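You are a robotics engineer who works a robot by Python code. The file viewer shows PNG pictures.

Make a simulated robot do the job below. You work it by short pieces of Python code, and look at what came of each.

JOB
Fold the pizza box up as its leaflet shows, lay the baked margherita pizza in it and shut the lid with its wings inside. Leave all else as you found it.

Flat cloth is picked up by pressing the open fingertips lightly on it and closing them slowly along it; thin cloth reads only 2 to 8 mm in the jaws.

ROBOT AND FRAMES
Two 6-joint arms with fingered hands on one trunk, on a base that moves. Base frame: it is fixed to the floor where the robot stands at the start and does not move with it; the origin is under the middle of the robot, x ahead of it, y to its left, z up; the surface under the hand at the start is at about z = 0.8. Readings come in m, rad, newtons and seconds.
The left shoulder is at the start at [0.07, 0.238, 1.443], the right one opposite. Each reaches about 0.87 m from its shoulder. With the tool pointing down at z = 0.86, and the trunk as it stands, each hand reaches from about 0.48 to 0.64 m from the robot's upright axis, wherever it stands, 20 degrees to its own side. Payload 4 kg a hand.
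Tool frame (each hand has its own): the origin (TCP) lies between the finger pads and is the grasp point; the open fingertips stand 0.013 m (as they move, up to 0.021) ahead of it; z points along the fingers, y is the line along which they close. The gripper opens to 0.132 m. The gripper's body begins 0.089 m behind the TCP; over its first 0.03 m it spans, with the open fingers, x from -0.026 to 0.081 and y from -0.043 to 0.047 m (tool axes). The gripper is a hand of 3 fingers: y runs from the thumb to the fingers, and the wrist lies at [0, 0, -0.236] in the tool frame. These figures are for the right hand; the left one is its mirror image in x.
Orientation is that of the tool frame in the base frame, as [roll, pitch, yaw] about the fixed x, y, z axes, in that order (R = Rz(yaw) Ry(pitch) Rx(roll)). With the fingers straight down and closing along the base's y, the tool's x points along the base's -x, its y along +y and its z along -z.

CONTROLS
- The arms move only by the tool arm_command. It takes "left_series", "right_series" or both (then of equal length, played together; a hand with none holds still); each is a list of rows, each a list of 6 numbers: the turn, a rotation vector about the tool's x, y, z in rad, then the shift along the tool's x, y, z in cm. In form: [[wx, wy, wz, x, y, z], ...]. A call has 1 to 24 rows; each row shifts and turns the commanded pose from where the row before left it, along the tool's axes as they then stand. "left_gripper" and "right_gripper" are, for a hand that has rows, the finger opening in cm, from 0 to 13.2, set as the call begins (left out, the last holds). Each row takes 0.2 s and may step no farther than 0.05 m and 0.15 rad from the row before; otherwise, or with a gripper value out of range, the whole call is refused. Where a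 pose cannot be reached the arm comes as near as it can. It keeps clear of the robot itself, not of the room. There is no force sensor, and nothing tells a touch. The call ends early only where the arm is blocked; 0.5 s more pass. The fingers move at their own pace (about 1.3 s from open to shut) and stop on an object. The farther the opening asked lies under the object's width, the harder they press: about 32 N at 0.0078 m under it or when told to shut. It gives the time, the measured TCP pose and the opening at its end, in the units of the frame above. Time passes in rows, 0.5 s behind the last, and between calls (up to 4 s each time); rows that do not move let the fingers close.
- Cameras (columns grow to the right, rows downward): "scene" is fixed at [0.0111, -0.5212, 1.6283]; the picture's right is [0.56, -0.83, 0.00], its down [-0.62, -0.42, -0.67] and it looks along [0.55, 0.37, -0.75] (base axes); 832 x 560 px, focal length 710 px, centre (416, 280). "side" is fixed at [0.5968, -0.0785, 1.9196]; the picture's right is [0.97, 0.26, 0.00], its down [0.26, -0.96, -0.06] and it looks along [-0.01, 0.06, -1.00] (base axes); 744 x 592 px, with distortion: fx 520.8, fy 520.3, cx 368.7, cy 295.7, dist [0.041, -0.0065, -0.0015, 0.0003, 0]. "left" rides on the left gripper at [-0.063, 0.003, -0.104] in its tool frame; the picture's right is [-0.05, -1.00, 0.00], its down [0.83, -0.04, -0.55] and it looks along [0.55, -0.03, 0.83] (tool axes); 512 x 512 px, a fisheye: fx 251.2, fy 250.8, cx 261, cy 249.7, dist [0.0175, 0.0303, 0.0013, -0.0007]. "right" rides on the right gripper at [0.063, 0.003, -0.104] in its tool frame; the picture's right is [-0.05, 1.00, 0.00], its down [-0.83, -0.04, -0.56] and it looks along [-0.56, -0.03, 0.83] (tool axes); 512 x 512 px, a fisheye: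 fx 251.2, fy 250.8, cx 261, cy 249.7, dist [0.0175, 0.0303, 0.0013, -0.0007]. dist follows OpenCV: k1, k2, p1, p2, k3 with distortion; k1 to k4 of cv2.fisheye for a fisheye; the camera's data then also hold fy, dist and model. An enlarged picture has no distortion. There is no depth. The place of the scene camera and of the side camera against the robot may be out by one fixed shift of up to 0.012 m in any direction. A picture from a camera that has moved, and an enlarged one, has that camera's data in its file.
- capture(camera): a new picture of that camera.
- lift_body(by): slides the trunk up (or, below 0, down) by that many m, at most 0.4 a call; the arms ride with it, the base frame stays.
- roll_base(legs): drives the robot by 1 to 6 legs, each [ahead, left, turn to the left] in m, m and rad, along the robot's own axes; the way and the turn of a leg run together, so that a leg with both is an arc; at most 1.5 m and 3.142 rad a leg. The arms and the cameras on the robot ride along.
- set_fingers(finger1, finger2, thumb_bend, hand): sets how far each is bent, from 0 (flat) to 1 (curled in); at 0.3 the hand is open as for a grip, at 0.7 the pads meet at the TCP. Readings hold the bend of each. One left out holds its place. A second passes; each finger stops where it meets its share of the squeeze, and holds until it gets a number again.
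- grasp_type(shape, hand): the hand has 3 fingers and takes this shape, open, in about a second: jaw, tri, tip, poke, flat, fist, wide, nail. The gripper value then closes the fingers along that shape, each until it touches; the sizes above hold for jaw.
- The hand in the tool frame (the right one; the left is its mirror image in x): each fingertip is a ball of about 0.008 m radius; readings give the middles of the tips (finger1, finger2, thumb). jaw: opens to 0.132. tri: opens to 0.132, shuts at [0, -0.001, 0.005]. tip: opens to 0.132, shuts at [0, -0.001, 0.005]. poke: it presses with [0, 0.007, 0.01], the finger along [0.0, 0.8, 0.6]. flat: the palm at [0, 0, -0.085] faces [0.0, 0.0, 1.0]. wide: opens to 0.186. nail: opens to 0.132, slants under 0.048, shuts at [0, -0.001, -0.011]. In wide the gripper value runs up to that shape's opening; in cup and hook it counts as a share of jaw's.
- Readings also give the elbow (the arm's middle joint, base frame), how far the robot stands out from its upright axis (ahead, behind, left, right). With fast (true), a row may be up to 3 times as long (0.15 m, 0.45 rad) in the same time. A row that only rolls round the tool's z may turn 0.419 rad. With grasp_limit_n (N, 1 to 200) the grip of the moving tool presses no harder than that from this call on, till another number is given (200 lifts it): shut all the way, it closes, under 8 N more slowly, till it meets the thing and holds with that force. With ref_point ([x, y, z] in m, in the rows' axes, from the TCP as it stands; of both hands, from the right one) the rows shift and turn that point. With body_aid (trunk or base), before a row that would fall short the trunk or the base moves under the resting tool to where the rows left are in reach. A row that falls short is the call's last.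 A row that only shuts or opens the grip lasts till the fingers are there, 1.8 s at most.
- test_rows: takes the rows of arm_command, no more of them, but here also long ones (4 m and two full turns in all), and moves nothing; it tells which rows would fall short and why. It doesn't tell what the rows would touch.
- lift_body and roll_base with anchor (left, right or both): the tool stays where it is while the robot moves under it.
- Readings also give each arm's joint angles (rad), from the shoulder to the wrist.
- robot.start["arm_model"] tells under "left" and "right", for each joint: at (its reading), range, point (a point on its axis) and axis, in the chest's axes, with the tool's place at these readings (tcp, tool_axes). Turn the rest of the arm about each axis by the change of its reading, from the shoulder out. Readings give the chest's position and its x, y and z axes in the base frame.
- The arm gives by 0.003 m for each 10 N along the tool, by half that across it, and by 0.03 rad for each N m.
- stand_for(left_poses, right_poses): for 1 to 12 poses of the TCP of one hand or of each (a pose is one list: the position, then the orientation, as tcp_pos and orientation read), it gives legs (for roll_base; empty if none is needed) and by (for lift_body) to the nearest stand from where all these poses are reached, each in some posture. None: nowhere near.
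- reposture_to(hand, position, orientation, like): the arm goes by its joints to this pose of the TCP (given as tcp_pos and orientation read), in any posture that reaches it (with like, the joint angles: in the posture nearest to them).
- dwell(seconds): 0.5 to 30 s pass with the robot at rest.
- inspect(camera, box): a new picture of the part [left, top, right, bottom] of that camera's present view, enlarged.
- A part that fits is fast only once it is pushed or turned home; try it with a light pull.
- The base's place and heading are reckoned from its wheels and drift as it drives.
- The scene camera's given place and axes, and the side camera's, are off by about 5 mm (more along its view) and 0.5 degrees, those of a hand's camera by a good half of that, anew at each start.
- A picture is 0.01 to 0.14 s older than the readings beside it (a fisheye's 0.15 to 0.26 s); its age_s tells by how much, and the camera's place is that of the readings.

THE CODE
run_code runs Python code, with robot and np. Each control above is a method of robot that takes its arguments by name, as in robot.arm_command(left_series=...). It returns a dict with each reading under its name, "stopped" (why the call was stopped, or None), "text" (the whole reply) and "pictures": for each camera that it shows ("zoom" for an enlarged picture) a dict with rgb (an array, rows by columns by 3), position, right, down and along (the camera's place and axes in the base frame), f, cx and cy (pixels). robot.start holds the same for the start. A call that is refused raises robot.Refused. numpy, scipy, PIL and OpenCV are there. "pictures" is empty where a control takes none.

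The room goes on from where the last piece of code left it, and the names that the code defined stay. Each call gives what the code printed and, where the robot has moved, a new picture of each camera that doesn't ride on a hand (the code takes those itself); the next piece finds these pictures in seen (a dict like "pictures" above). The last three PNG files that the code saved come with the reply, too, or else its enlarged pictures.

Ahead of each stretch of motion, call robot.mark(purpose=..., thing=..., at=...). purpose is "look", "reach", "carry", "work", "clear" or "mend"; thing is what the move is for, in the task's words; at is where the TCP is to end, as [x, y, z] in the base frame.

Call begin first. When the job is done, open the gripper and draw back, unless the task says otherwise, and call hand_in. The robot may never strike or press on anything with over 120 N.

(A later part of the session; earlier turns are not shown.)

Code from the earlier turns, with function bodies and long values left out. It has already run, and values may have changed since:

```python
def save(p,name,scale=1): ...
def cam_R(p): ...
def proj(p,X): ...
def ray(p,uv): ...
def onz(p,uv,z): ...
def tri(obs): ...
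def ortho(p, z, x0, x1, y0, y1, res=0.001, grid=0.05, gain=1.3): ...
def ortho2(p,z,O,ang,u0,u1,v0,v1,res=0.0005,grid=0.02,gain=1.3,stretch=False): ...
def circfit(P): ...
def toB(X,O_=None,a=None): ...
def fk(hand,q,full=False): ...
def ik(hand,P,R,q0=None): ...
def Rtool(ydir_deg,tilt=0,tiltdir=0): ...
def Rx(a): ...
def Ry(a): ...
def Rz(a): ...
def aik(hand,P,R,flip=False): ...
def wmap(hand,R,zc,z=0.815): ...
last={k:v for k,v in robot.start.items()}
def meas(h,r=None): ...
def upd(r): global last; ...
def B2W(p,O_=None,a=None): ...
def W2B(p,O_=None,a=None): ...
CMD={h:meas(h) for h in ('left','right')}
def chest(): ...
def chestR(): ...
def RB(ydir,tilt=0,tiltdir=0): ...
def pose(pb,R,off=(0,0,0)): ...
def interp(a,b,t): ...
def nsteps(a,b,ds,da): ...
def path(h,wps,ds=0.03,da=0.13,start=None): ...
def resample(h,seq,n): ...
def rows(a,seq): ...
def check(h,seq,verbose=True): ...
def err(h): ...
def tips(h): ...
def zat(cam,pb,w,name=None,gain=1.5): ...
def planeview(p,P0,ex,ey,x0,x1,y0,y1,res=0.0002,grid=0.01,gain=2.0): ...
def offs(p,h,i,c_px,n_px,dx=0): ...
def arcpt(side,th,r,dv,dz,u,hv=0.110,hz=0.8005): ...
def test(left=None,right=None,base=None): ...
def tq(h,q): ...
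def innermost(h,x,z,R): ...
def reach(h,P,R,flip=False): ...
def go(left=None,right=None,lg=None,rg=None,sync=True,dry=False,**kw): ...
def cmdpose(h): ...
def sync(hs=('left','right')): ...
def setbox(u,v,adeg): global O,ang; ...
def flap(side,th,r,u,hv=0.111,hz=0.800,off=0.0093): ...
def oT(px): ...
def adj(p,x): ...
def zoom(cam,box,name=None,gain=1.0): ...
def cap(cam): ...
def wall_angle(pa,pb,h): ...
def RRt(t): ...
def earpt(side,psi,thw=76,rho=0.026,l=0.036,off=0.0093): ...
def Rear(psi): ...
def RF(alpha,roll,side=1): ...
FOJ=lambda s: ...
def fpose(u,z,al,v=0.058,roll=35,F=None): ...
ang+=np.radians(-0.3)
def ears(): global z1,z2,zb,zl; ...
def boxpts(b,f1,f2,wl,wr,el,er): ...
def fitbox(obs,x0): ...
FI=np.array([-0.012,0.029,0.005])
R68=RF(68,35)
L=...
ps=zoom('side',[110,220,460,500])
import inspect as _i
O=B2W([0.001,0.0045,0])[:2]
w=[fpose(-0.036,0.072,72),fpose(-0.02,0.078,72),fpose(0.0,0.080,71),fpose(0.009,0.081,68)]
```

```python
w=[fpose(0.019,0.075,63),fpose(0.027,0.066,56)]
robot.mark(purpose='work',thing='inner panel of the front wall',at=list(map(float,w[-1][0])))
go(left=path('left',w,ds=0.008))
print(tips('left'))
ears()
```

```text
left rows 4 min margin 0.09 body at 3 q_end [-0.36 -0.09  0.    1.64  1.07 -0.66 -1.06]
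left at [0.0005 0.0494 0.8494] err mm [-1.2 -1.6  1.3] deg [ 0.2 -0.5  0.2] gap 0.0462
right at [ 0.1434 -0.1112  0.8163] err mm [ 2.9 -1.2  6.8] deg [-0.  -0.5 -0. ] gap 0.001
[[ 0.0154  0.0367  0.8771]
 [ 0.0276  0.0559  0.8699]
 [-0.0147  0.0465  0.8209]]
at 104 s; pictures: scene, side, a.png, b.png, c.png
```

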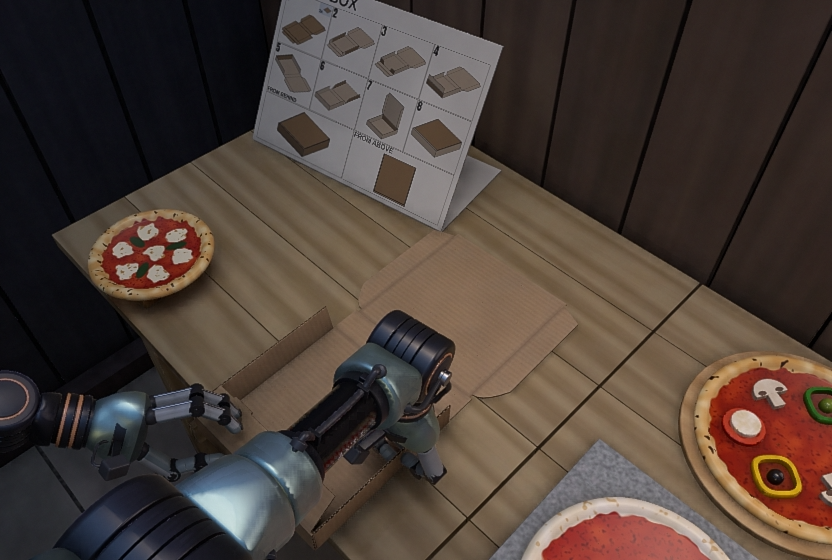

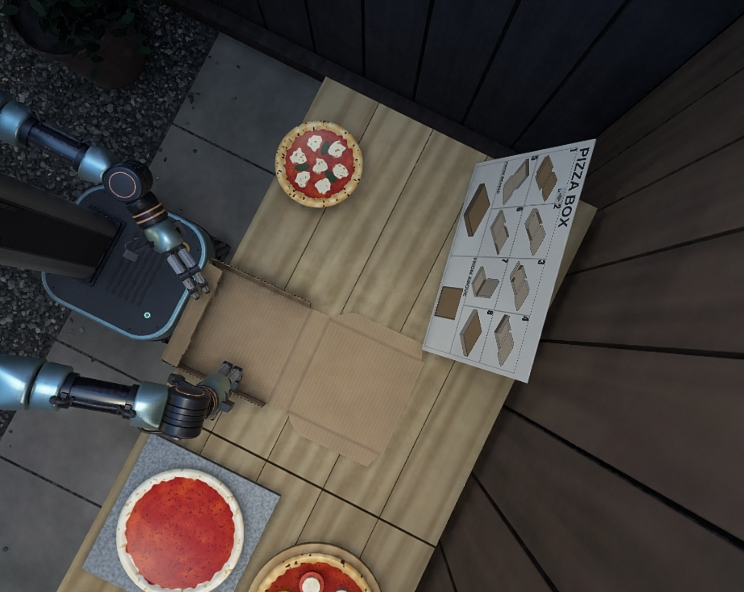

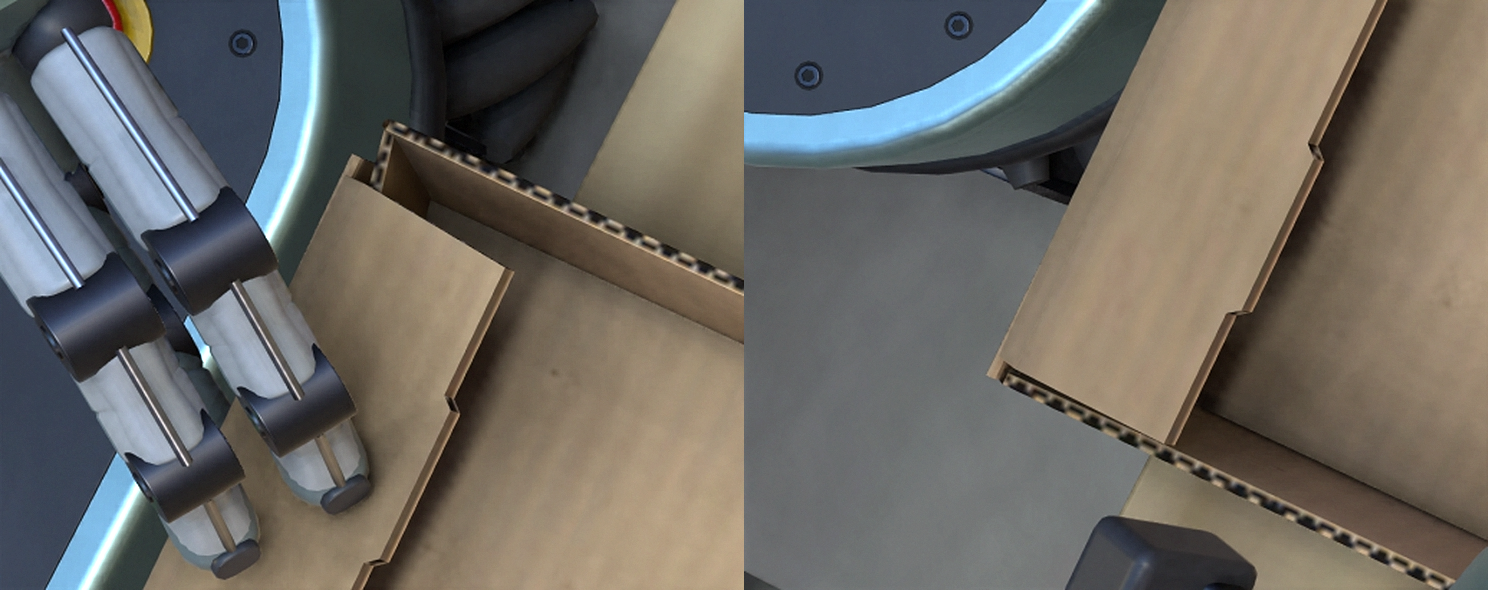

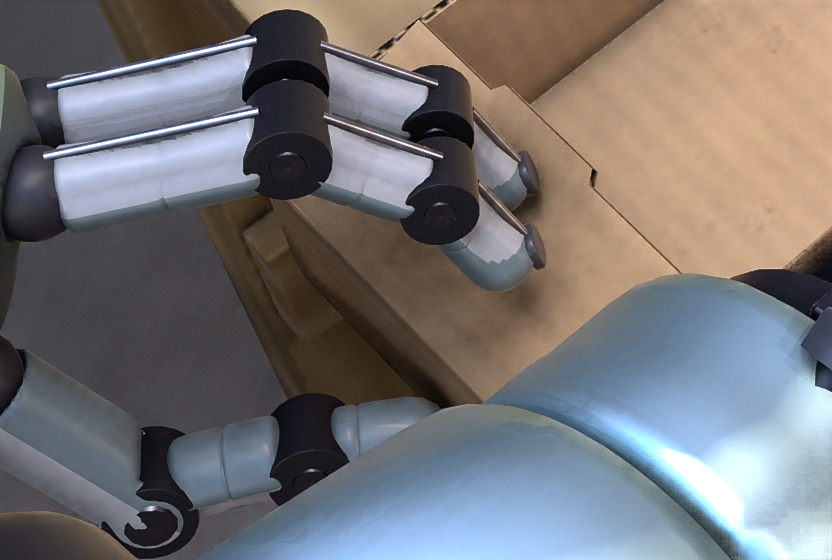

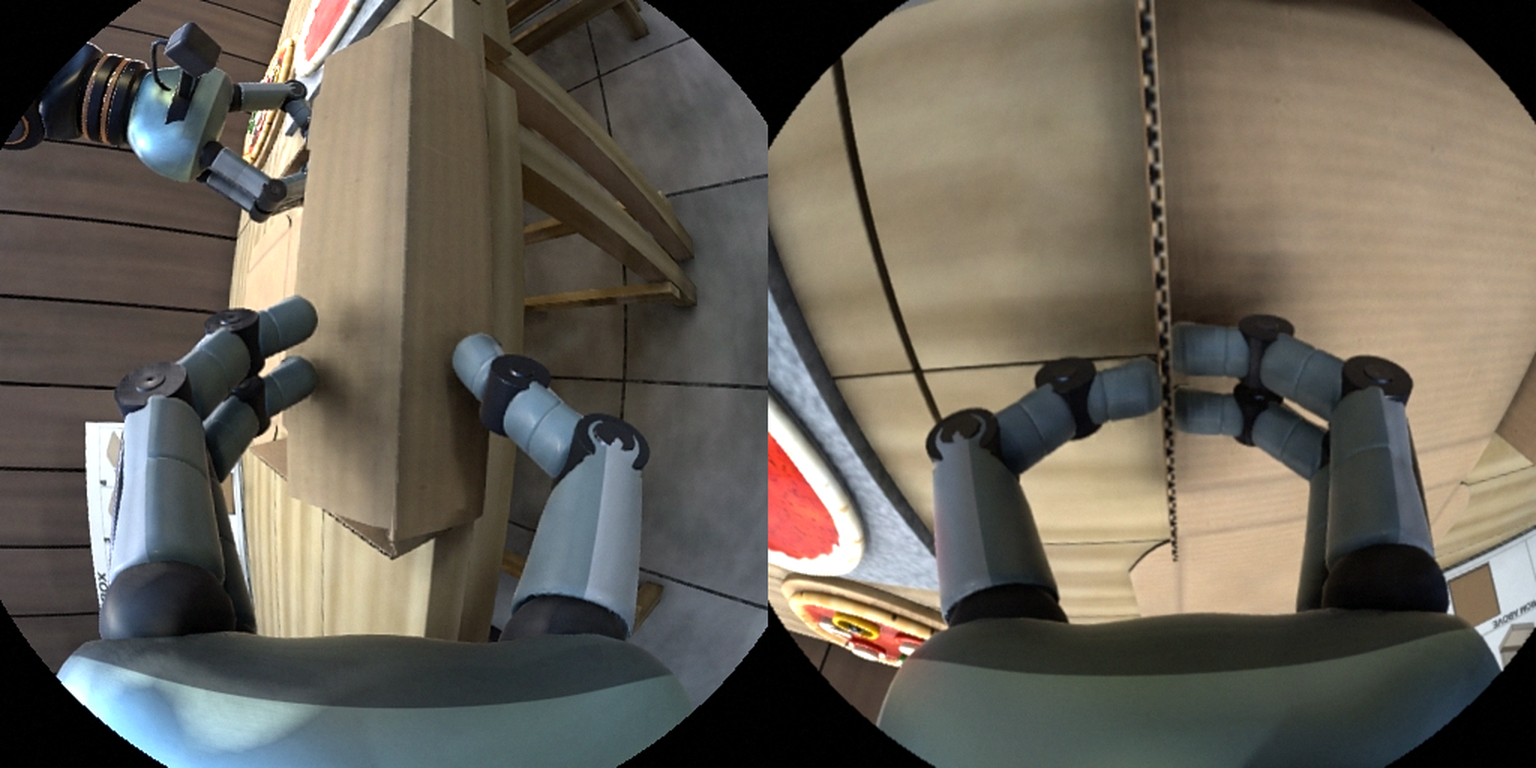

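```python
def FJo(op): return np.array([0.012,(op/100+0.017)/2-0.002,0.005])
def thumb_at(ps,op): return W2B(ps[0]+ps[1]@np.array([0,-(op/100+0.017)/2,0.0035]))
A=fpose(0.033,0.053,45,F=FJo(4.5)); B=fpose(0.035,0.041,34,F=FJo(3.5)); C=fpose(0.033,0.030,22,F=FJo(2.8))
for p,o in ((A,4.5),(B,3.5),(C,2.8)): print(W2B(p[0]),thumb_at(p,o))
robot.mark(purpose='work',thing='inner panel of the front wall',at=list(map(float,B[0])))
go(left=path('left',[A],ds=0.008))
print(tips('left'))
go(left=path('left',[B],ds=0.008),lg=3.5)
print(tips('left'))
ears()
```

```text
[0.0047 0.051  0.8403] [-0.0152  0.049   0.8163]
[0.009  0.051  0.8367] [-0.011   0.049   0.8198]
[0.0099 0.051  0.8325] [-0.0099  0.049   0.8214]
left rows 2 min margin 0.09 body at 0 q_end [-0.3  -0.09  0.    1.67  0.81 -0.81 -0.7 ]
left at [0.0044 0.0485 0.8436] err mm [-0.3 -2.6  3.3] deg [-0.  -0.7  0.3] gap 0.0455
right at [ 0.1434 -0.1112  0.8163] err mm [ 2.9 -1.2  6.8] deg [ 0.1 -0.5 -0. ] gap 0.0009
[[ 0.0242  0.0359  0.8681]
 [ 0.0348  0.0548  0.8577]
 [-0.0159  0.0454  0.8184]]
left rows 2 min margin 0.09 body at 0 q_end [-0.21 -0.09  0.    1.66  0.66 -0.99 -0.45]
left at [0.0099 0.0487 0.8411] err mm [ 1.  -2.3  4.4] deg [-0.1 -0.7  0.1] gap 0.0413
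right at [ 0.1434 -0.1109  0.8163] err mm [ 2.9 -0.9  6.8] deg [-0.  -0.5 -0. ] gap 0.0009
[[ 0.0293  0.0363  0.858 ]
 [ 0.0413  0.0563  0.8506]
 [-0.0108  0.0472  0.8244]]
at 105 s; pictures: scene, side, a.png, b.png, c.png
```

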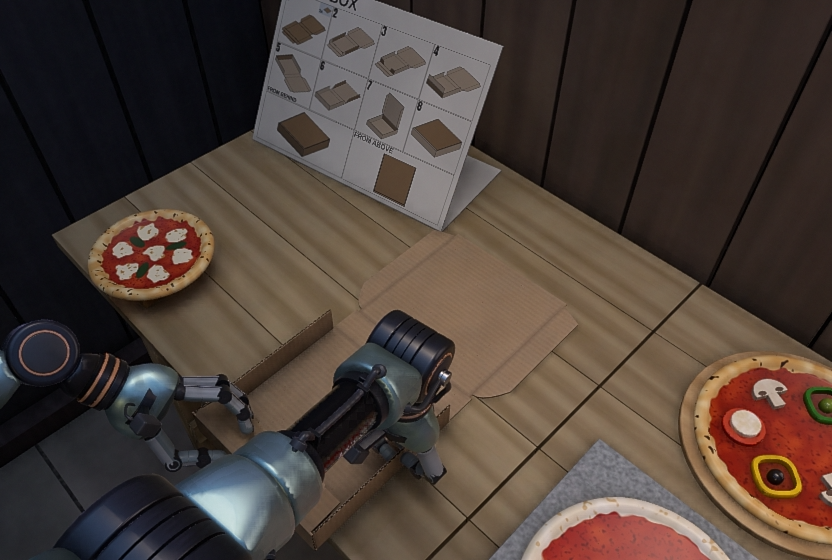

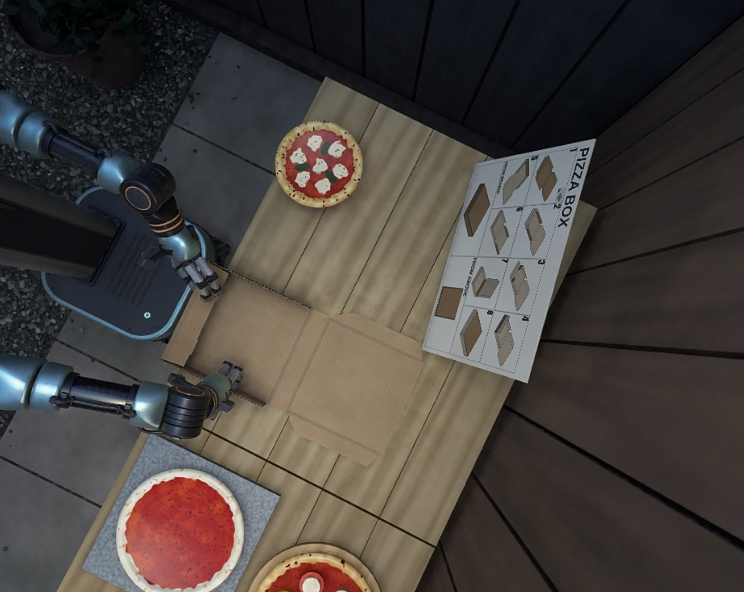

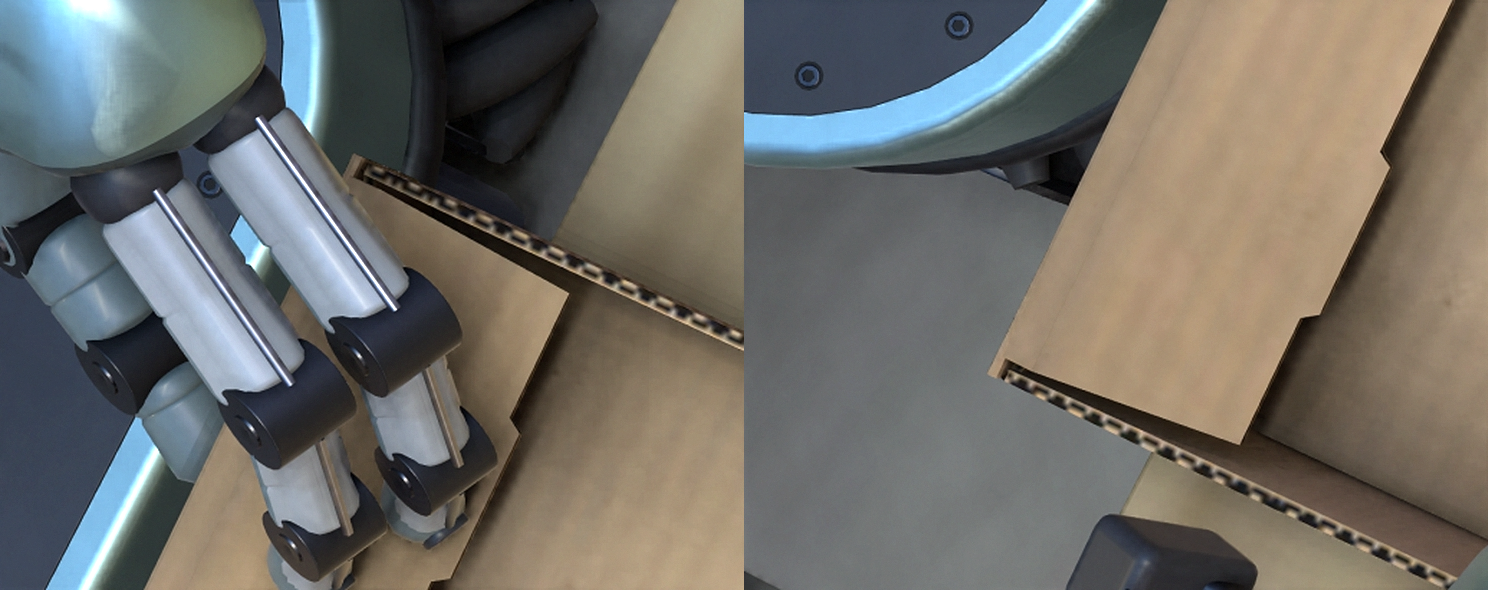

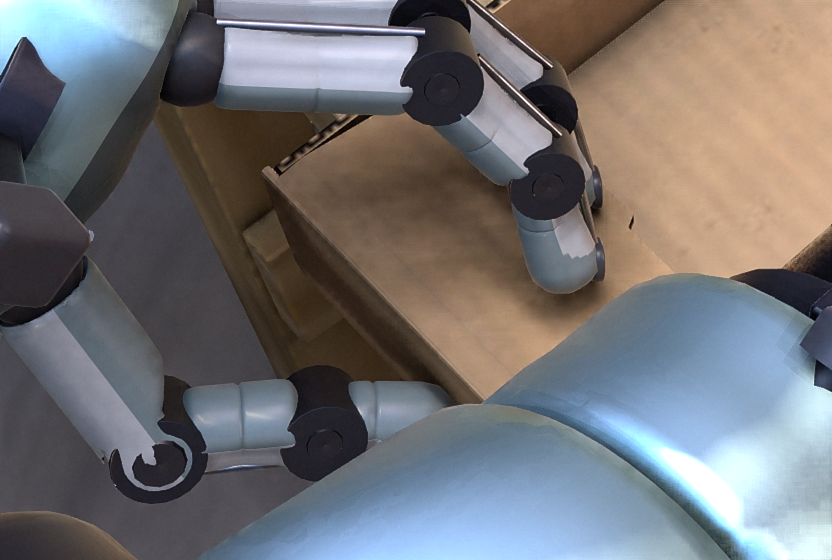

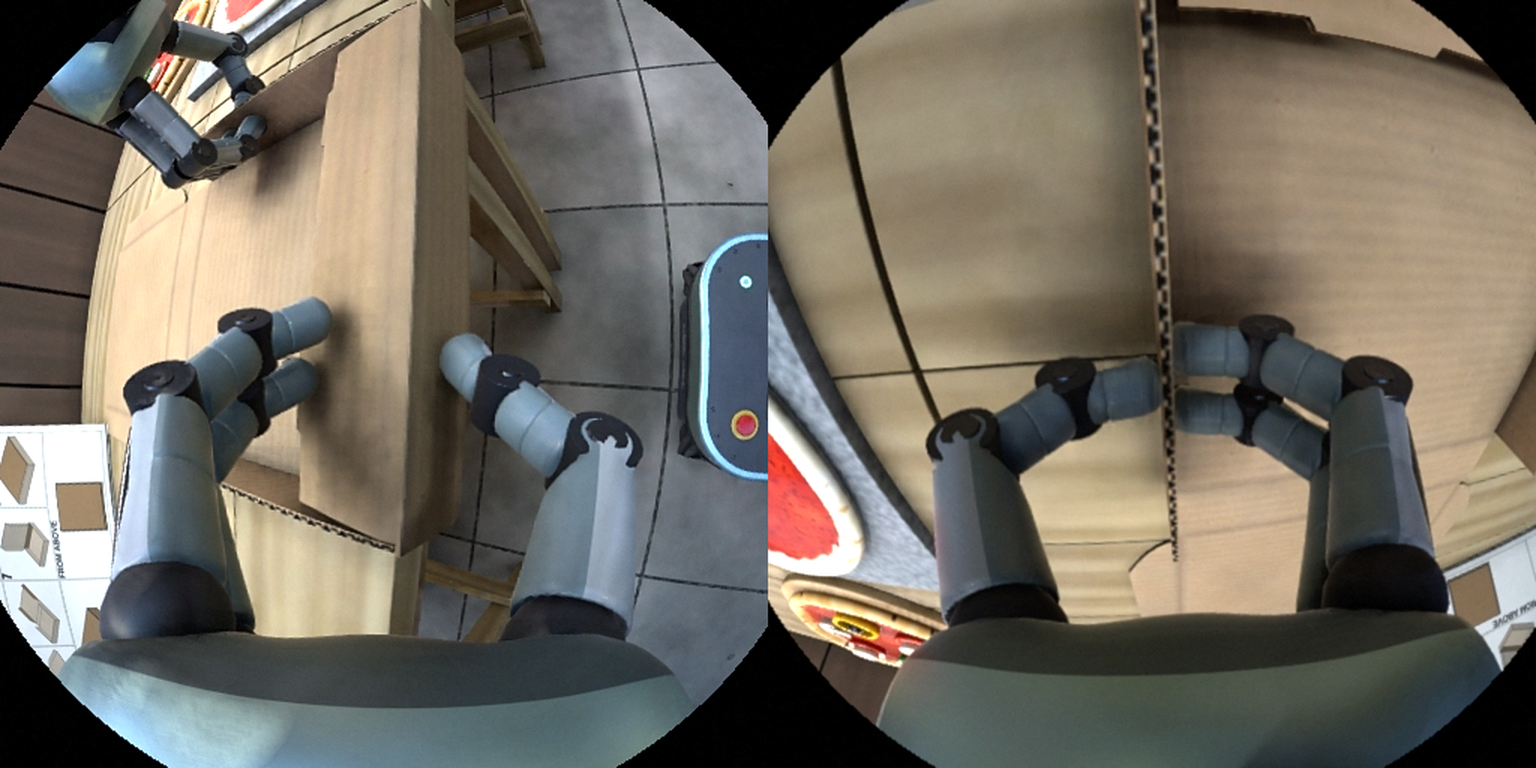

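```python
C=fpose(0.030,0.028,22,F=FJo(2.5)); print(thumb_at(C,2.5))
robot.mark(purpose='work',thing='inner panel of the front wall',at=list(map(float,C[0])))
go(left=path('left',[C],ds=0.005,da=0.07),lg=2.5)
print(tips('left'))
ears()
```

```text
[-0.0101  0.049   0.8205]
left rows 3 min margin 0.09 body at 0 q_end [-0.11 -0.08  0.    1.61  0.58 -1.19 -0.26]
left at [0.0107 0.0481 0.8371] err mm [ 2.4 -2.9  6. ] deg [-0.2 -1.3  0.1] gap 0.0416
right at [ 0.1433 -0.1108  0.8162] err mm [ 2.8 -0.8  6.7] deg [-0.  -0.5 -0. ] gap 0.0006
[[ 0.0329  0.0357  0.8499]
 [ 0.0447  0.0558  0.8413]
 [-0.0126  0.0462  0.825 ]]
at 106 s; pictures: scene, side, a.png, b.png, c.png
```

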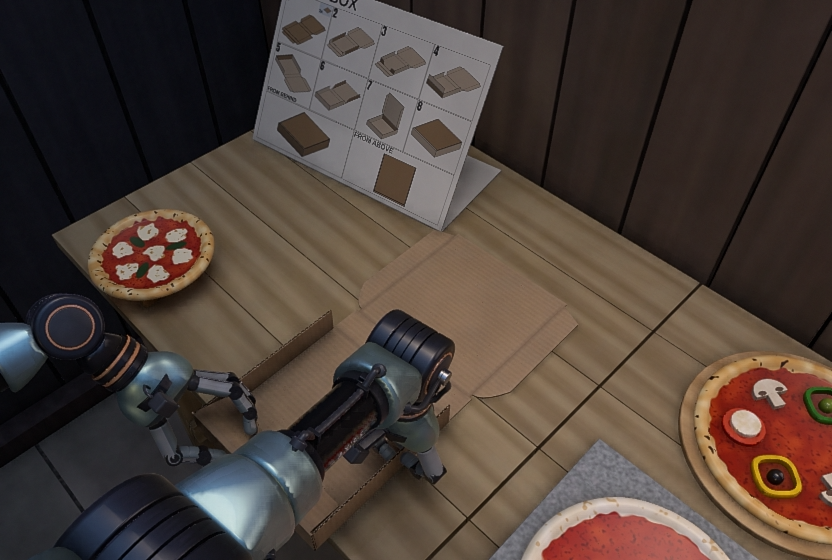

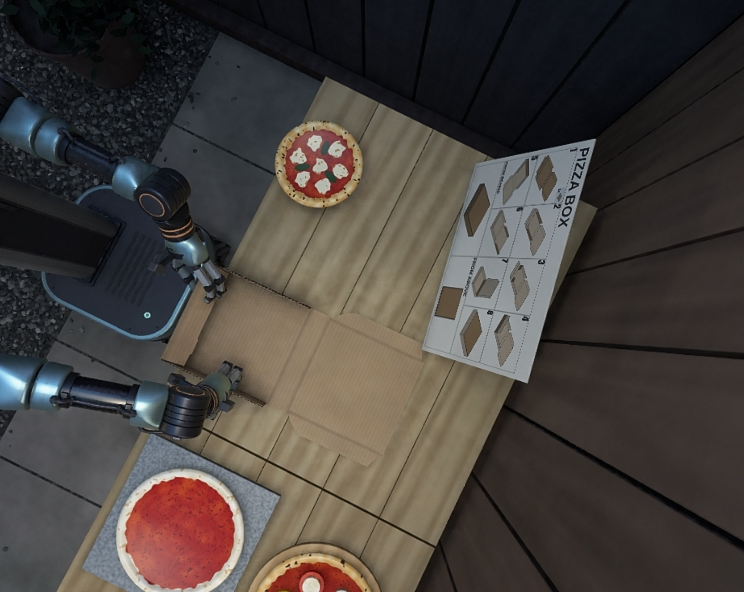

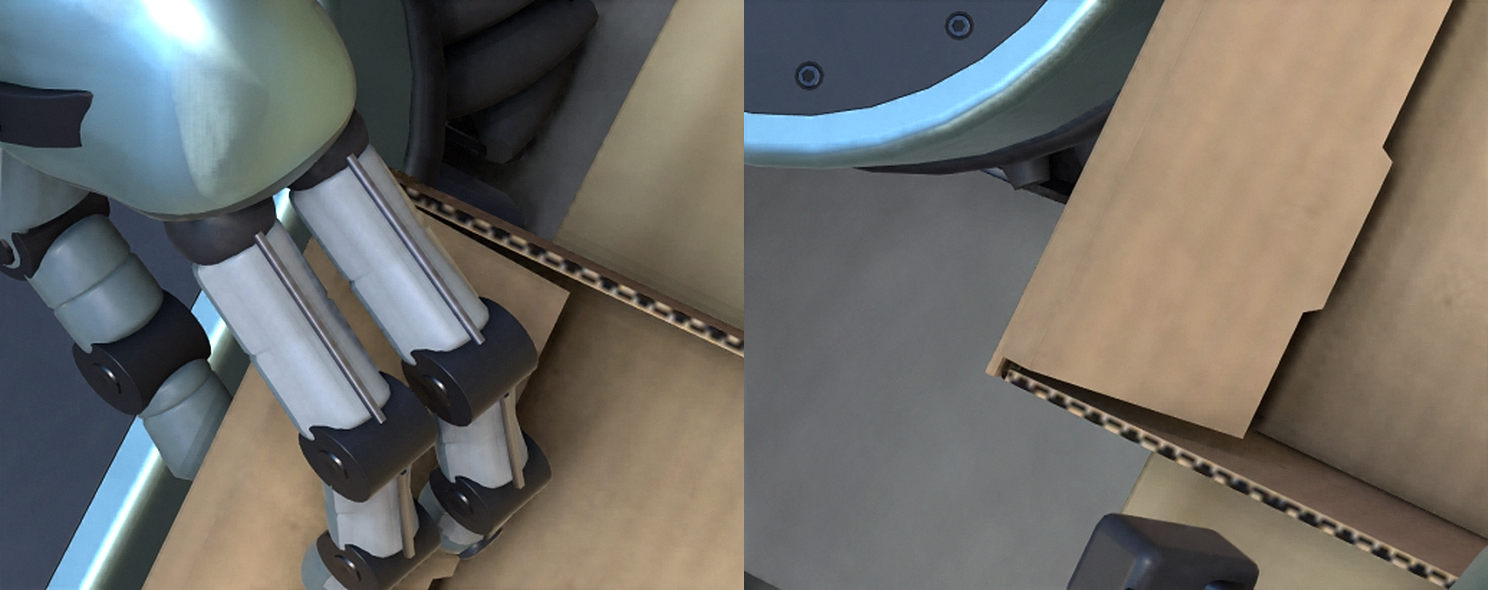

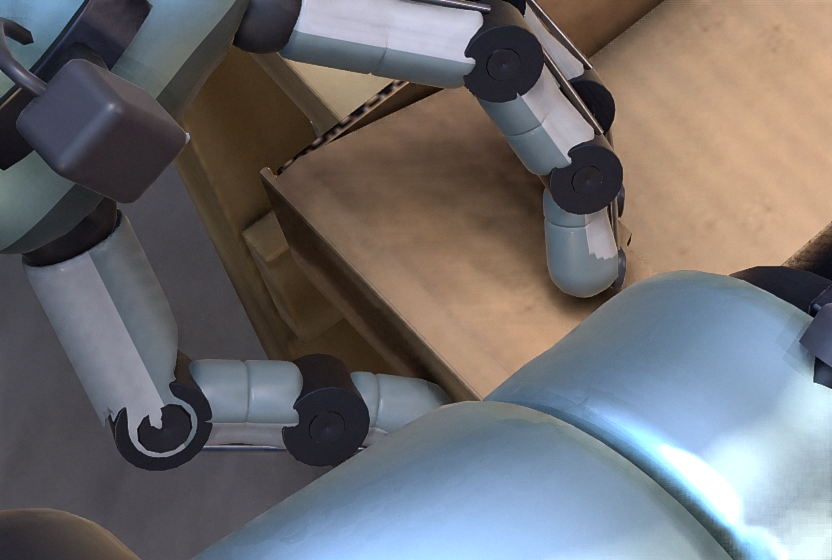

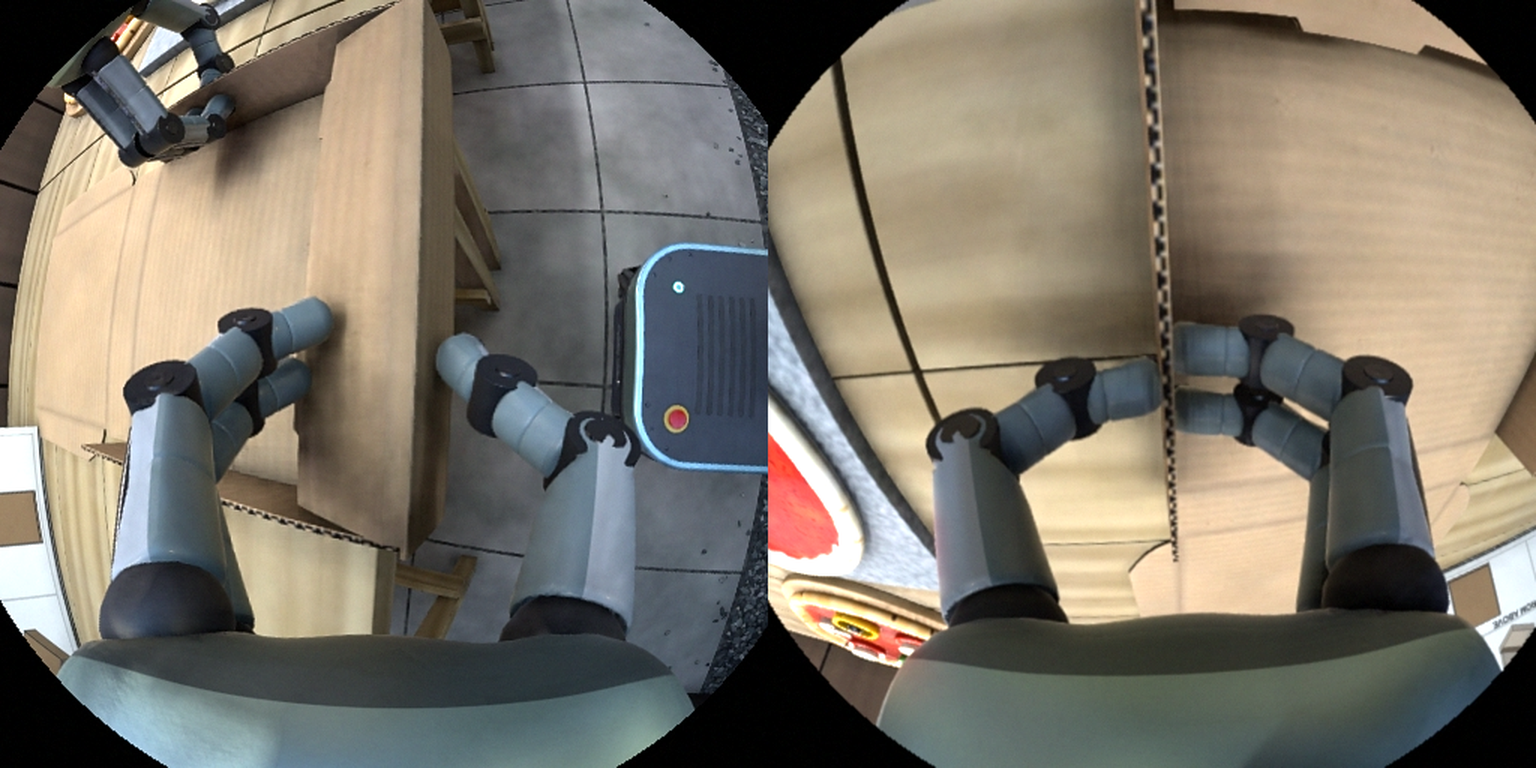

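```python
za=zat('side',[0.008,-0.10,0.844],40,'a.png',1.8)
zb=zat('scene',[0.008,0.10,0.844],70,'b.png',2)
pl=cap('left')
zc=zoom('left',[190,300,330,440],'c.png',2)
print(last['left_finger_bend'] if 'left_finger_bend' in last else [k for k in last])
```

```text
['stopped', 'text', 'clock', 'left_tcp_pos', 'left_orientation', 'left_finger_gap', 'left_shape', 'left_bend', 'left_fingertips', 'left_joint angles', 'left_elbow', 'right_tcp_pos', 'right_orientation', 'right_finger_gap', 'right_shape', 'right_bend', 'right_fingertips', 'right_joint angles', 'right_elbow', "left joints allow a turn about the tool's z of", 'trunk travel left (down, up)', 'robot x, y, heading', 'stands out', 'chest position', 'chest axes', 'pictures']
at 106 s; pictures: a.png, b.png, c.png
```

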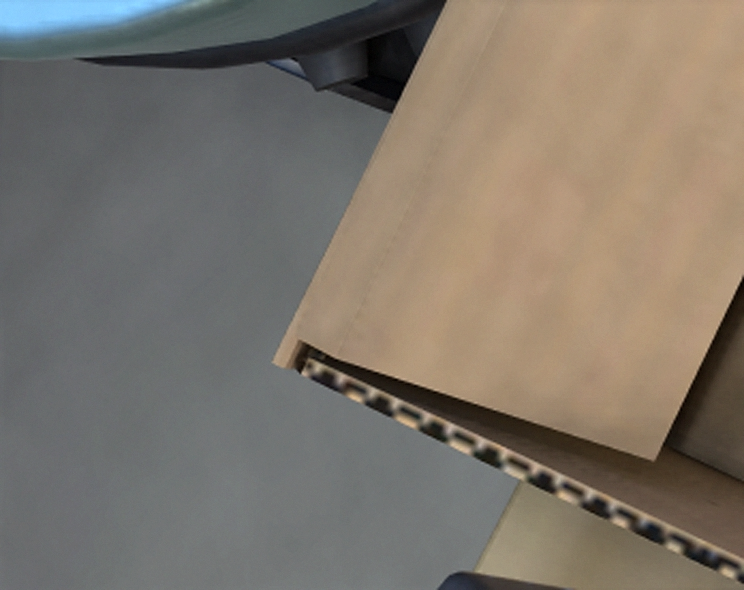

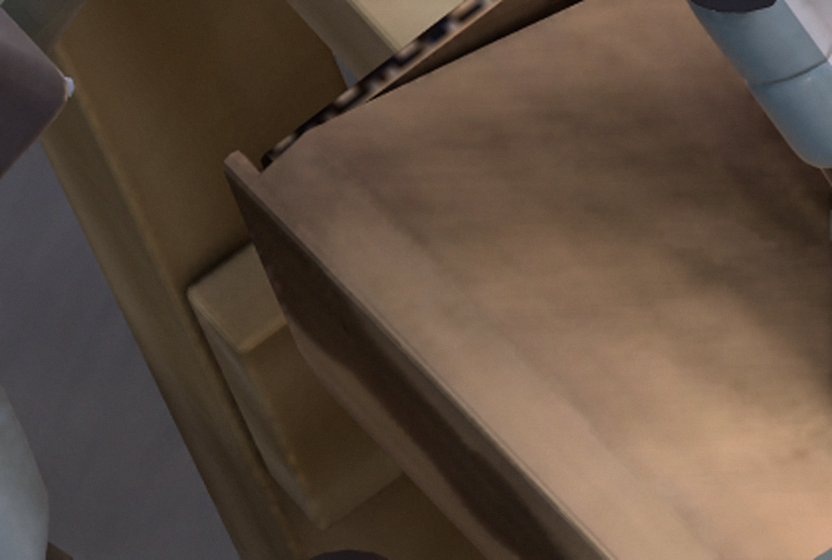

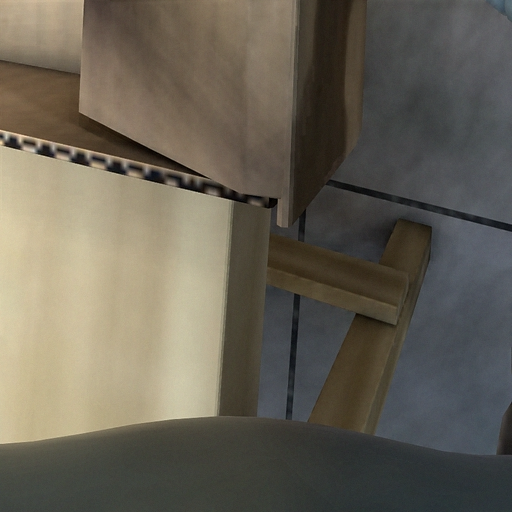

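```python
print(last['left_bend'], last['left_fingertips'])
zl=zat('side',[0.02,0.10,0.844],40,'c.png',1.8)
# panel corners
for nm,p,uv in [('R corner',za,(655,460)),('R H2',za,(337,357)),('R H1in',za,(300,341)),('R outer corner',za,(274,363)),('R wall top',za,(305,368)),('R wall top2',za,(700,552))]:
    print(nm,[W2B(onz(p,uv,z)).round(4) for z in (0.845,0.835,0.825)])
for nm,p,uv in [('L outer corner',zb,(225,160)),('L outer corner in',zb,(238,152)),('L H1in',zb,(260,173)),('L H2',zb,(308,130)),('L panel edge',zb,(580,2)),('L wall front top',zb,(262,158)),('L wall top2',zb,(470,5))]:
    print(nm,[W2B(onz(p,uv,z)).round(4) for z in (0.848,0.845,0.835,0.825)])
for nm,p,uv in [('L corner',zc,(79,112)),('L H2',zc,(243,194)),('L H1in',zc,(277,198)),('L outer',zc,(279,226))]:
    print(nm,[W2B(onz(p,uv,z)).round(4) for z in (0.848,0.845,0.835,0.825)])
print(W2B(tri([(zb,(308,130)),(zc,(243,194))])[0]) if isinstance(tri([(zb,(308,130)),(zc,(243,194))]),tuple) else W2B(tri([(zb,(308,130)),(zc,(243,194))])))
```

```text
[0.6, 0.55, 0.59] [[-0.0119, 0.0255, 0.0048], [0.0118, 0.0329, 0.0035], [-0.0004, -0.0261, 0.0026]]
R corner [array([ 0.0495, -0.1022,  0.845 ]), array([ 0.0466, -0.1044,  0.835 ]), array([ 0.0437, -0.1065,  0.825 ])]
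R H2 [array([ 0.0066, -0.1075,  0.845 ]), array([ 0.0033, -0.1097,  0.835 ]), array([ 0.0001, -0.1119,  0.825 ])]
R H1in [array([ 0.0014, -0.1076,  0.845 ]), array([-0.0019, -0.1098,  0.835 ]), array([-0.0052, -0.112 ,  0.825 ])]
R outer corner [array([-0.0004, -0.1115,  0.845 ]), array([-0.0037, -0.1138,  0.835 ]), array([-0.0071, -0.116 ,  0.825 ])]
R wall top [array([ 0.0035, -0.1104,  0.845 ]), array([ 0.0002, -0.1127,  0.835 ]), array([-0.0031, -0.1149,  0.825 ])]
R wall top2 [array([ 0.0598, -0.1104,  0.845 ]), array([ 0.0571, -0.1126,  0.835 ]), array([ 0.0543, -0.1149,  0.825 ])]
L outer corner [array([-0.0011,  0.1106,  0.848 ]), array([-0.0005,  0.1126,  0.845 ]), array([0.0013, 0.1194, 0.835 ]), array([0.0032, 0.1261, 0.825 ])]
L outer corner in [array([0.0004, 0.1104, 0.848 ]), array([0.001 , 0.1125, 0.845 ]), array([0.0029, 0.1192, 0.835 ]), array([0.0047, 0.1259, 0.825 ])]
L H1in [array([0.0005, 0.1067, 0.848 ]), array([0.0011, 0.1087, 0.845 ]), array([0.003 , 0.1154, 0.835 ]), array([0.0049, 0.122 , 0.825 ])]
L H2 [array([0.007 , 0.1073, 0.848 ]), array([0.0076, 0.1094, 0.845 ]), array([0.0095, 0.116 , 0.835 ]), array([0.0115, 0.1227, 0.825 ])]
L panel edge [array([0.0359, 0.0995, 0.848 ]), array([0.0366, 0.1015, 0.845 ]), array([0.0389, 0.1081, 0.835 ]), array([0.0413, 0.1147, 0.825 ])]
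L wall front top [array([0.0017, 0.108 , 0.848 ]), array([0.0023, 0.11  , 0.845 ]), array([0.0042, 0.1167, 0.835 ]), array([0.0061, 0.1234, 0.825 ])]
L wall top2 [array([0.0277, 0.1076, 0.848 ]), array([0.0283, 0.1096, 0.845 ]), array([0.0306, 0.1163, 0.835 ]), array([0.0328, 0.123 , 0.825 ])]
L corner [array([0.0387, 0.0986, 0.848 ]), array([0.0408, 0.0998, 0.845 ]), array([0.0479, 0.104 , 0.835 ]), array([0.0549, 0.1081, 0.825 ])]
L H2 [array([0.0069, 0.1062, 0.848 ]), array([0.0081, 0.1077, 0.845 ]), array([0.0121, 0.1125, 0.835 ]), array([0.016 , 0.1174, 0.825 ])]
L H1in [array([0.0012, 0.1056, 0.848 ]), array([0.0022, 0.1071, 0.845 ]), array([0.0056, 0.1119, 0.835 ]), array([0.009 , 0.1167, 0.825 ])]
L outer [array([0.0006, 0.1098, 0.848 ]), array([0.0016, 0.1114, 0.845 ]), array([0.005 , 0.1166, 0.835 ]), array([0.0084, 0.1218, 0.825 ])]
[0.0063 0.1054 0.8503]
at 106 s; pictures: c.png
```

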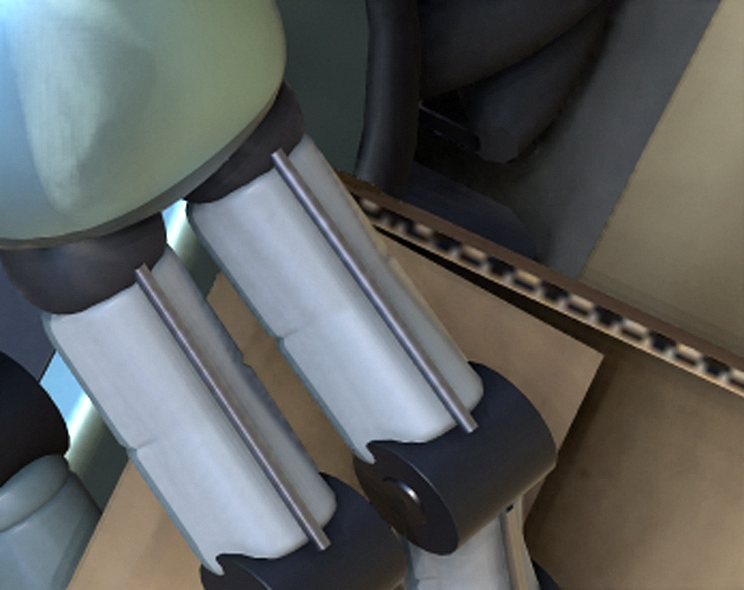

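```python
def FJr(op): return FJo(op)*np.array([-1,1,1])
def rpose(u,z,al,op,v=-0.064,roll=40): return pose([u,v,0.8+z],RF(al,roll,-1),FJr(op))
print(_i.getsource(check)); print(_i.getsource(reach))
for roll in (30,35,40,45):
  for (u,z,al,op) in [(0.033,0.058,50,4.5),(0.035,0.041,38,3.5),(0.03,0.028,28,2.5),(0.022,0.018,12,1.5),(0.0155,0.014,0,0.8)]:
    p=rpose(u,z,al,op,roll=roll)
    inner=W2B(p[0]+p[1]@(FJr(op)*np.array([-1,1,1])))
    print(roll,al,W2B(p[0]),inner,reach('right',p) )
```

```text
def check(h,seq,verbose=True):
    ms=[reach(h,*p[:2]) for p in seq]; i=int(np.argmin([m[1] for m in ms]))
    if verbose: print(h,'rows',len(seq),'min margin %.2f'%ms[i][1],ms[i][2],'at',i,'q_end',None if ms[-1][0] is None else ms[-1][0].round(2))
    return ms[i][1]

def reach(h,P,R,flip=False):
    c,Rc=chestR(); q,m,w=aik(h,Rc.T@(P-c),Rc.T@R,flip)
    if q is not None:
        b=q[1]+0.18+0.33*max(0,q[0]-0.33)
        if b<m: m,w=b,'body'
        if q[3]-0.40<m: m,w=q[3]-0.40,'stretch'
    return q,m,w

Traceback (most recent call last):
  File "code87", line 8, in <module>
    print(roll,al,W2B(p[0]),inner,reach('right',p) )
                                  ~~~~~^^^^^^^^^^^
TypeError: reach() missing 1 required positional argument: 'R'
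at 106 s; pictures: none, as the robot has not moved
```

```python
for roll in (30,35,40,45):
  for (u,z,al,op) in [(0.033,0.058,50,4.5),(0.035,0.041,38,3.5),(0.03,0.028,28,2.5),(0.022,0.018,12,1.5),(0.0155,0.014,0,0.8)]:
    p=rpose(u,z,al,op,roll=roll)
    inner=W2B(p[0]+p[1]@(FJr(op)*np.array([-1,1,1])))
    q,m,w_=reach('right',*p)
    print(roll,al,W2B(p[0]),inner,round(m,2),w_,None if q is None else q.round(2))
for al in (10,25,40):
  for roll in (35,50):
    p=pose([0.05,0.1203,0.832],RF(al,roll),FJo(4.5)*np.array([-1,1,1])); q,m,w_=reach('left',*p); print('L',al,roll,W2B(p[0]),round(m,2),w_)
print(last['right_joint angles'])
```

```text
30 50 [ 0.0064 -0.0561  0.8424] [ 0.0238 -0.0432  0.8657] -0.08 body [-0.32 -0.26  0.    1.65  0.69 -0.71 -0.85]
30 38 [ 0.0097 -0.0561  0.8344] [ 0.0276 -0.0432  0.8505] -0.09 body [-0.24 -0.27  0.    1.65  0.46 -0.91 -0.54]
30 28 [ 0.0084 -0.0561  0.8282] [ 0.0244 -0.0432  0.8386] -0.08 body [-0.16 -0.26  0.    1.62  0.36 -1.08 -0.36]
30 12 [ 0.0062 -0.0561  0.8252] [ 0.0195 -0.0432  0.8297] -0.06 body [-0.   -0.24  0.    1.51  0.3  -1.35 -0.14]
30 0 [ 0.005  -0.0561  0.8243] [ 0.0155 -0.0432  0.826 ] -0.04 body [ 0.13 -0.22  0.    1.37  0.31 -1.51 -0.01]
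35 50 [ 0.0059 -0.057   0.8428] [ 0.0225 -0.0443  0.8668] -0.02 body [-0.29 -0.2   0.    1.61  0.83 -0.77 -0.9 ]
35 38 [ 0.0093 -0.057   0.8349] [ 0.0265 -0.0443  0.8518] -0.02 body [-0.21 -0.2   0.    1.61  0.62 -0.94 -0.59]
35 28 [ 0.0081 -0.057   0.8288] [ 0.0235 -0.0443  0.8402] -0.02 body [-0.14 -0.2   0.    1.58  0.52 -1.1  -0.41]
35 12 [ 0.006  -0.057   0.8258] [ 0.0191 -0.0443  0.8315] -0.0 body [ 0.01 -0.18  0.    1.48  0.45 -1.34 -0.17]
35 0 [ 0.005 -0.057  0.825] [ 0.0155 -0.0443  0.8278] 0.01 body [ 0.14 -0.17  0.    1.35  0.45 -1.49 -0.04]
40 50 [ 0.0055 -0.058   0.8432] [ 0.0212 -0.0456  0.8679] 0.04 body [-0.25 -0.14  0.    1.57  0.96 -0.82 -0.95]
40 38 [ 0.009  -0.058   0.8353] [ 0.0255 -0.0456  0.8532] 0.04 body [-0.18 -0.14  0.    1.56  0.77 -0.97 -0.65]
40 28 [ 0.0078 -0.058   0.8293] [ 0.0228 -0.0456  0.8416] 0.04 body [-0.11 -0.14  0.    1.53  0.67 -1.11 -0.46]
40 12 [ 0.0059 -0.058   0.8264] [ 0.0188 -0.0456  0.8331] 0.05 body [ 0.02 -0.13  0.    1.44  0.59 -1.33 -0.21]
40 0 [ 0.005  -0.058   0.8255] [ 0.0155 -0.0456  0.8294] 0.06 body [ 0.14 -0.12  0.    1.31  0.58 -1.48 -0.07]
45 50 [ 0.0052 -0.0591  0.8435] [ 0.02   -0.047   0.8689] 0.09 body [-0.21 -0.09  0.    1.51  1.09 -0.89 -1.01]
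45 38 [ 0.0087 -0.0591  0.8357] [ 0.0246 -0.047   0.8544] 0.09 body [-0.14 -0.09  0.    1.5   0.91 -1.01 -0.72]
45 28 [ 0.0076 -0.0591  0.8297] [ 0.022 -0.047  0.843] 0.09 body [-0.08 -0.09  0.    1.47  0.81 -1.13 -0.52]
45 12 [ 0.0058 -0.0591  0.8268] [ 0.0185 -0.047   0.8346] 0.09 body [ 0.04 -0.09  0.    1.38  0.73 -1.33 -0.26]
45 0 [ 0.005  -0.0591  0.826 ] [ 0.0155 -0.047   0.831 ] 0.1 body [ 0.15 -0.08  0.    1.26  0.71 -1.46 -0.11]
L 10 35 [0.0219 0.133  0.8242] 0.32 body
L 10 50 [0.0225 0.1318 0.8211] 0.4 body
L 25 35 [0.0249 0.133  0.8172] 0.33 body
L 25 50 [0.0262 0.1318 0.8143] 0.4 body
L 40 35 [0.0296 0.133  0.8112] 0.32 body
L 40 50 [0.0316 0.1318 0.8088] 0.4 body
[0.724, -0.236, 0.0, 0.546, -0.113, -1.269, -1.41]
at 106 s; pictures: none, as the robot has not moved
```

```python
Pm,Rm=meas('right')
r0=(Pm+np.array([0,0,0.001]),CMD['right'][1])
r1=(r0[0]+np.array([0,0,0.045]),CMD['right'][1])
hov=rpose(0.036,0.105,46,4.5)
mid=interp(r1,hov,0.45); mid=(mid[0]+np.array([0,0,0.02]),mid[1])
sr=[r0,r0]+path('right',[r1,mid,hov],ds=0.035,da=0.14,start=r0)
Bp=fpose(0.035,0.042,32,F=FJo(3.7))
sl=path('left',[Bp],ds=0.006)
robot.mark(purpose='reach',thing='inner panel of the front wall',at=list(map(float,hov[0])))
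go(left=sl,right=sr,lg=3.7,rg=3.0,sync=False)
print(tips('left'),tips('right'))
ears()
```

```text
left rows 15 min margin 0.09 body at 1 q_end [-0.2  -0.09  0.    1.67  0.63 -1.03 -0.41]
right rows 15 min margin -0.01 body at 7 q_end [-0.27 -0.17  0.    1.77  0.77 -0.99 -0.7 ]
right hand would fall short: row 6, 7, 8, 9 (row 6: the arm would meet the robot's body; short by 0.014 m and 0.122 rad; the last pose is in reach with the trunk moved by 0.05 m; with body_aid the robot looks for a place from which the rows are in reach)
left fingertips at the last pose, as now bent (base frame): [[0.255, -0.113, 0.854], [0.272, -0.096, 0.847], [0.218, -0.096, 0.822]]
right fingertips at the last pose, as now bent (base frame): [[0.211, -0.2, 0.907], [0.219, -0.22, 0.896], [0.204, -0.209, 0.892]]
Traceback (most recent call last):
  File "code89", line 10, in <module>
    go(left=sl,right=sr,lg=3.7,rg=3.0,sync=False)
    ~~^^^^^^^^^^^^^^^^^^^^^^^^^^^^^^^^^^^^^^^^^^^
  File "code32", line 12, in go
    if not dry: raise Exception('not in reach')
                ^^^^^^^^^^^^^^^^^^^^^^^^^^^^^^^
Exception: not in reach
at 106 s; pictures: scene, side
```

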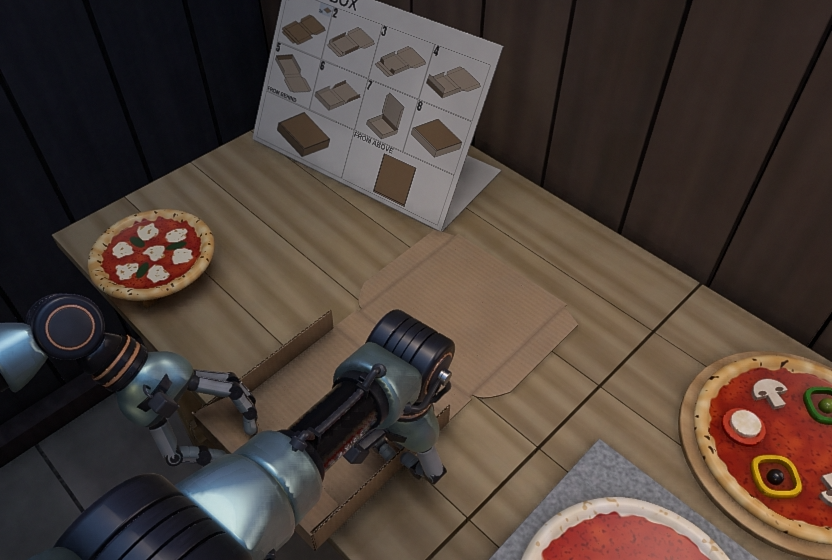

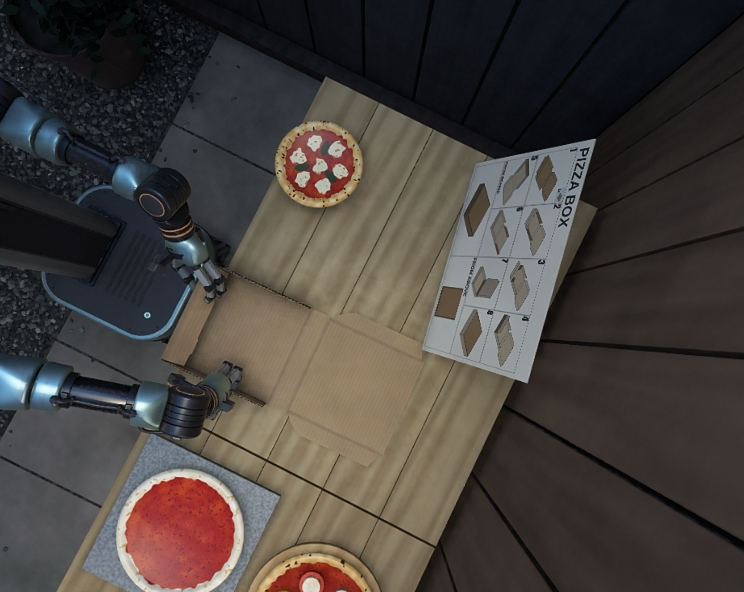

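```python
hov=rpose(0.036,0.10,46,4.5,v=-0.078,roll=42)
r1=(r0[0]+Rz(ang)@np.array([-0.005,-0.004,0.042]),RB(88,8,-90))
mid=interp(r1,hov,0.45); mid=(mid[0]+Rz(ang)@np.array([0,-0.035,0.012]),mid[1])
sr=[r0,r0]+path('right',[r1,mid,hov],ds=0.035,da=0.14,start=r0)
print([round(reach('right',*p[:2])[1],2) for p in sr])
go(left=sl,right=sr,lg=3.7,rg=3.0,sync=False)
print(tips('left'),tips('right'))
ears()
```

```text
[np.float64(0.06), np.float64(0.06), np.float64(0.07), np.float64(0.06), np.float64(0.07), np.float64(0.07), np.float64(0.09), np.float64(0.11), np.float64(0.15), np.float64(0.16), np.float64(0.16), np.float64(0.15), np.float64(0.14), np.float64(0.12), np.float64(0.08)]
left rows 15 min margin 0.09 body at 1 q_end [-0.2  -0.09  0.    1.67  0.63 -1.03 -0.41]
right rows 15 min margin 0.06 body at 3 q_end [-0.25 -0.1   0.    1.73  0.88 -0.99 -0.72]
left at [0.0097 0.0499 0.8386] err mm [ 1.8 -1.2  0.5] deg [ 0.3 -0.1  0.3] gap 0.0388
right at [ 0.0066 -0.074   0.8872] err mm [-0.8 -1.5 -0.1] deg [-0.2  0.2  0. ] gap 0.0291
[[ 0.0276  0.0378  0.8534]
 [ 0.0431  0.0564  0.8456]
 [-0.0113  0.048   0.8231]] [[ 0.011  -0.0721  0.9151]
 [ 0.0226 -0.0905  0.9032]
 [-0.016  -0.082   0.8763]]
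at 110 s; pictures: scene, side, a.png, b.png, c.png
```

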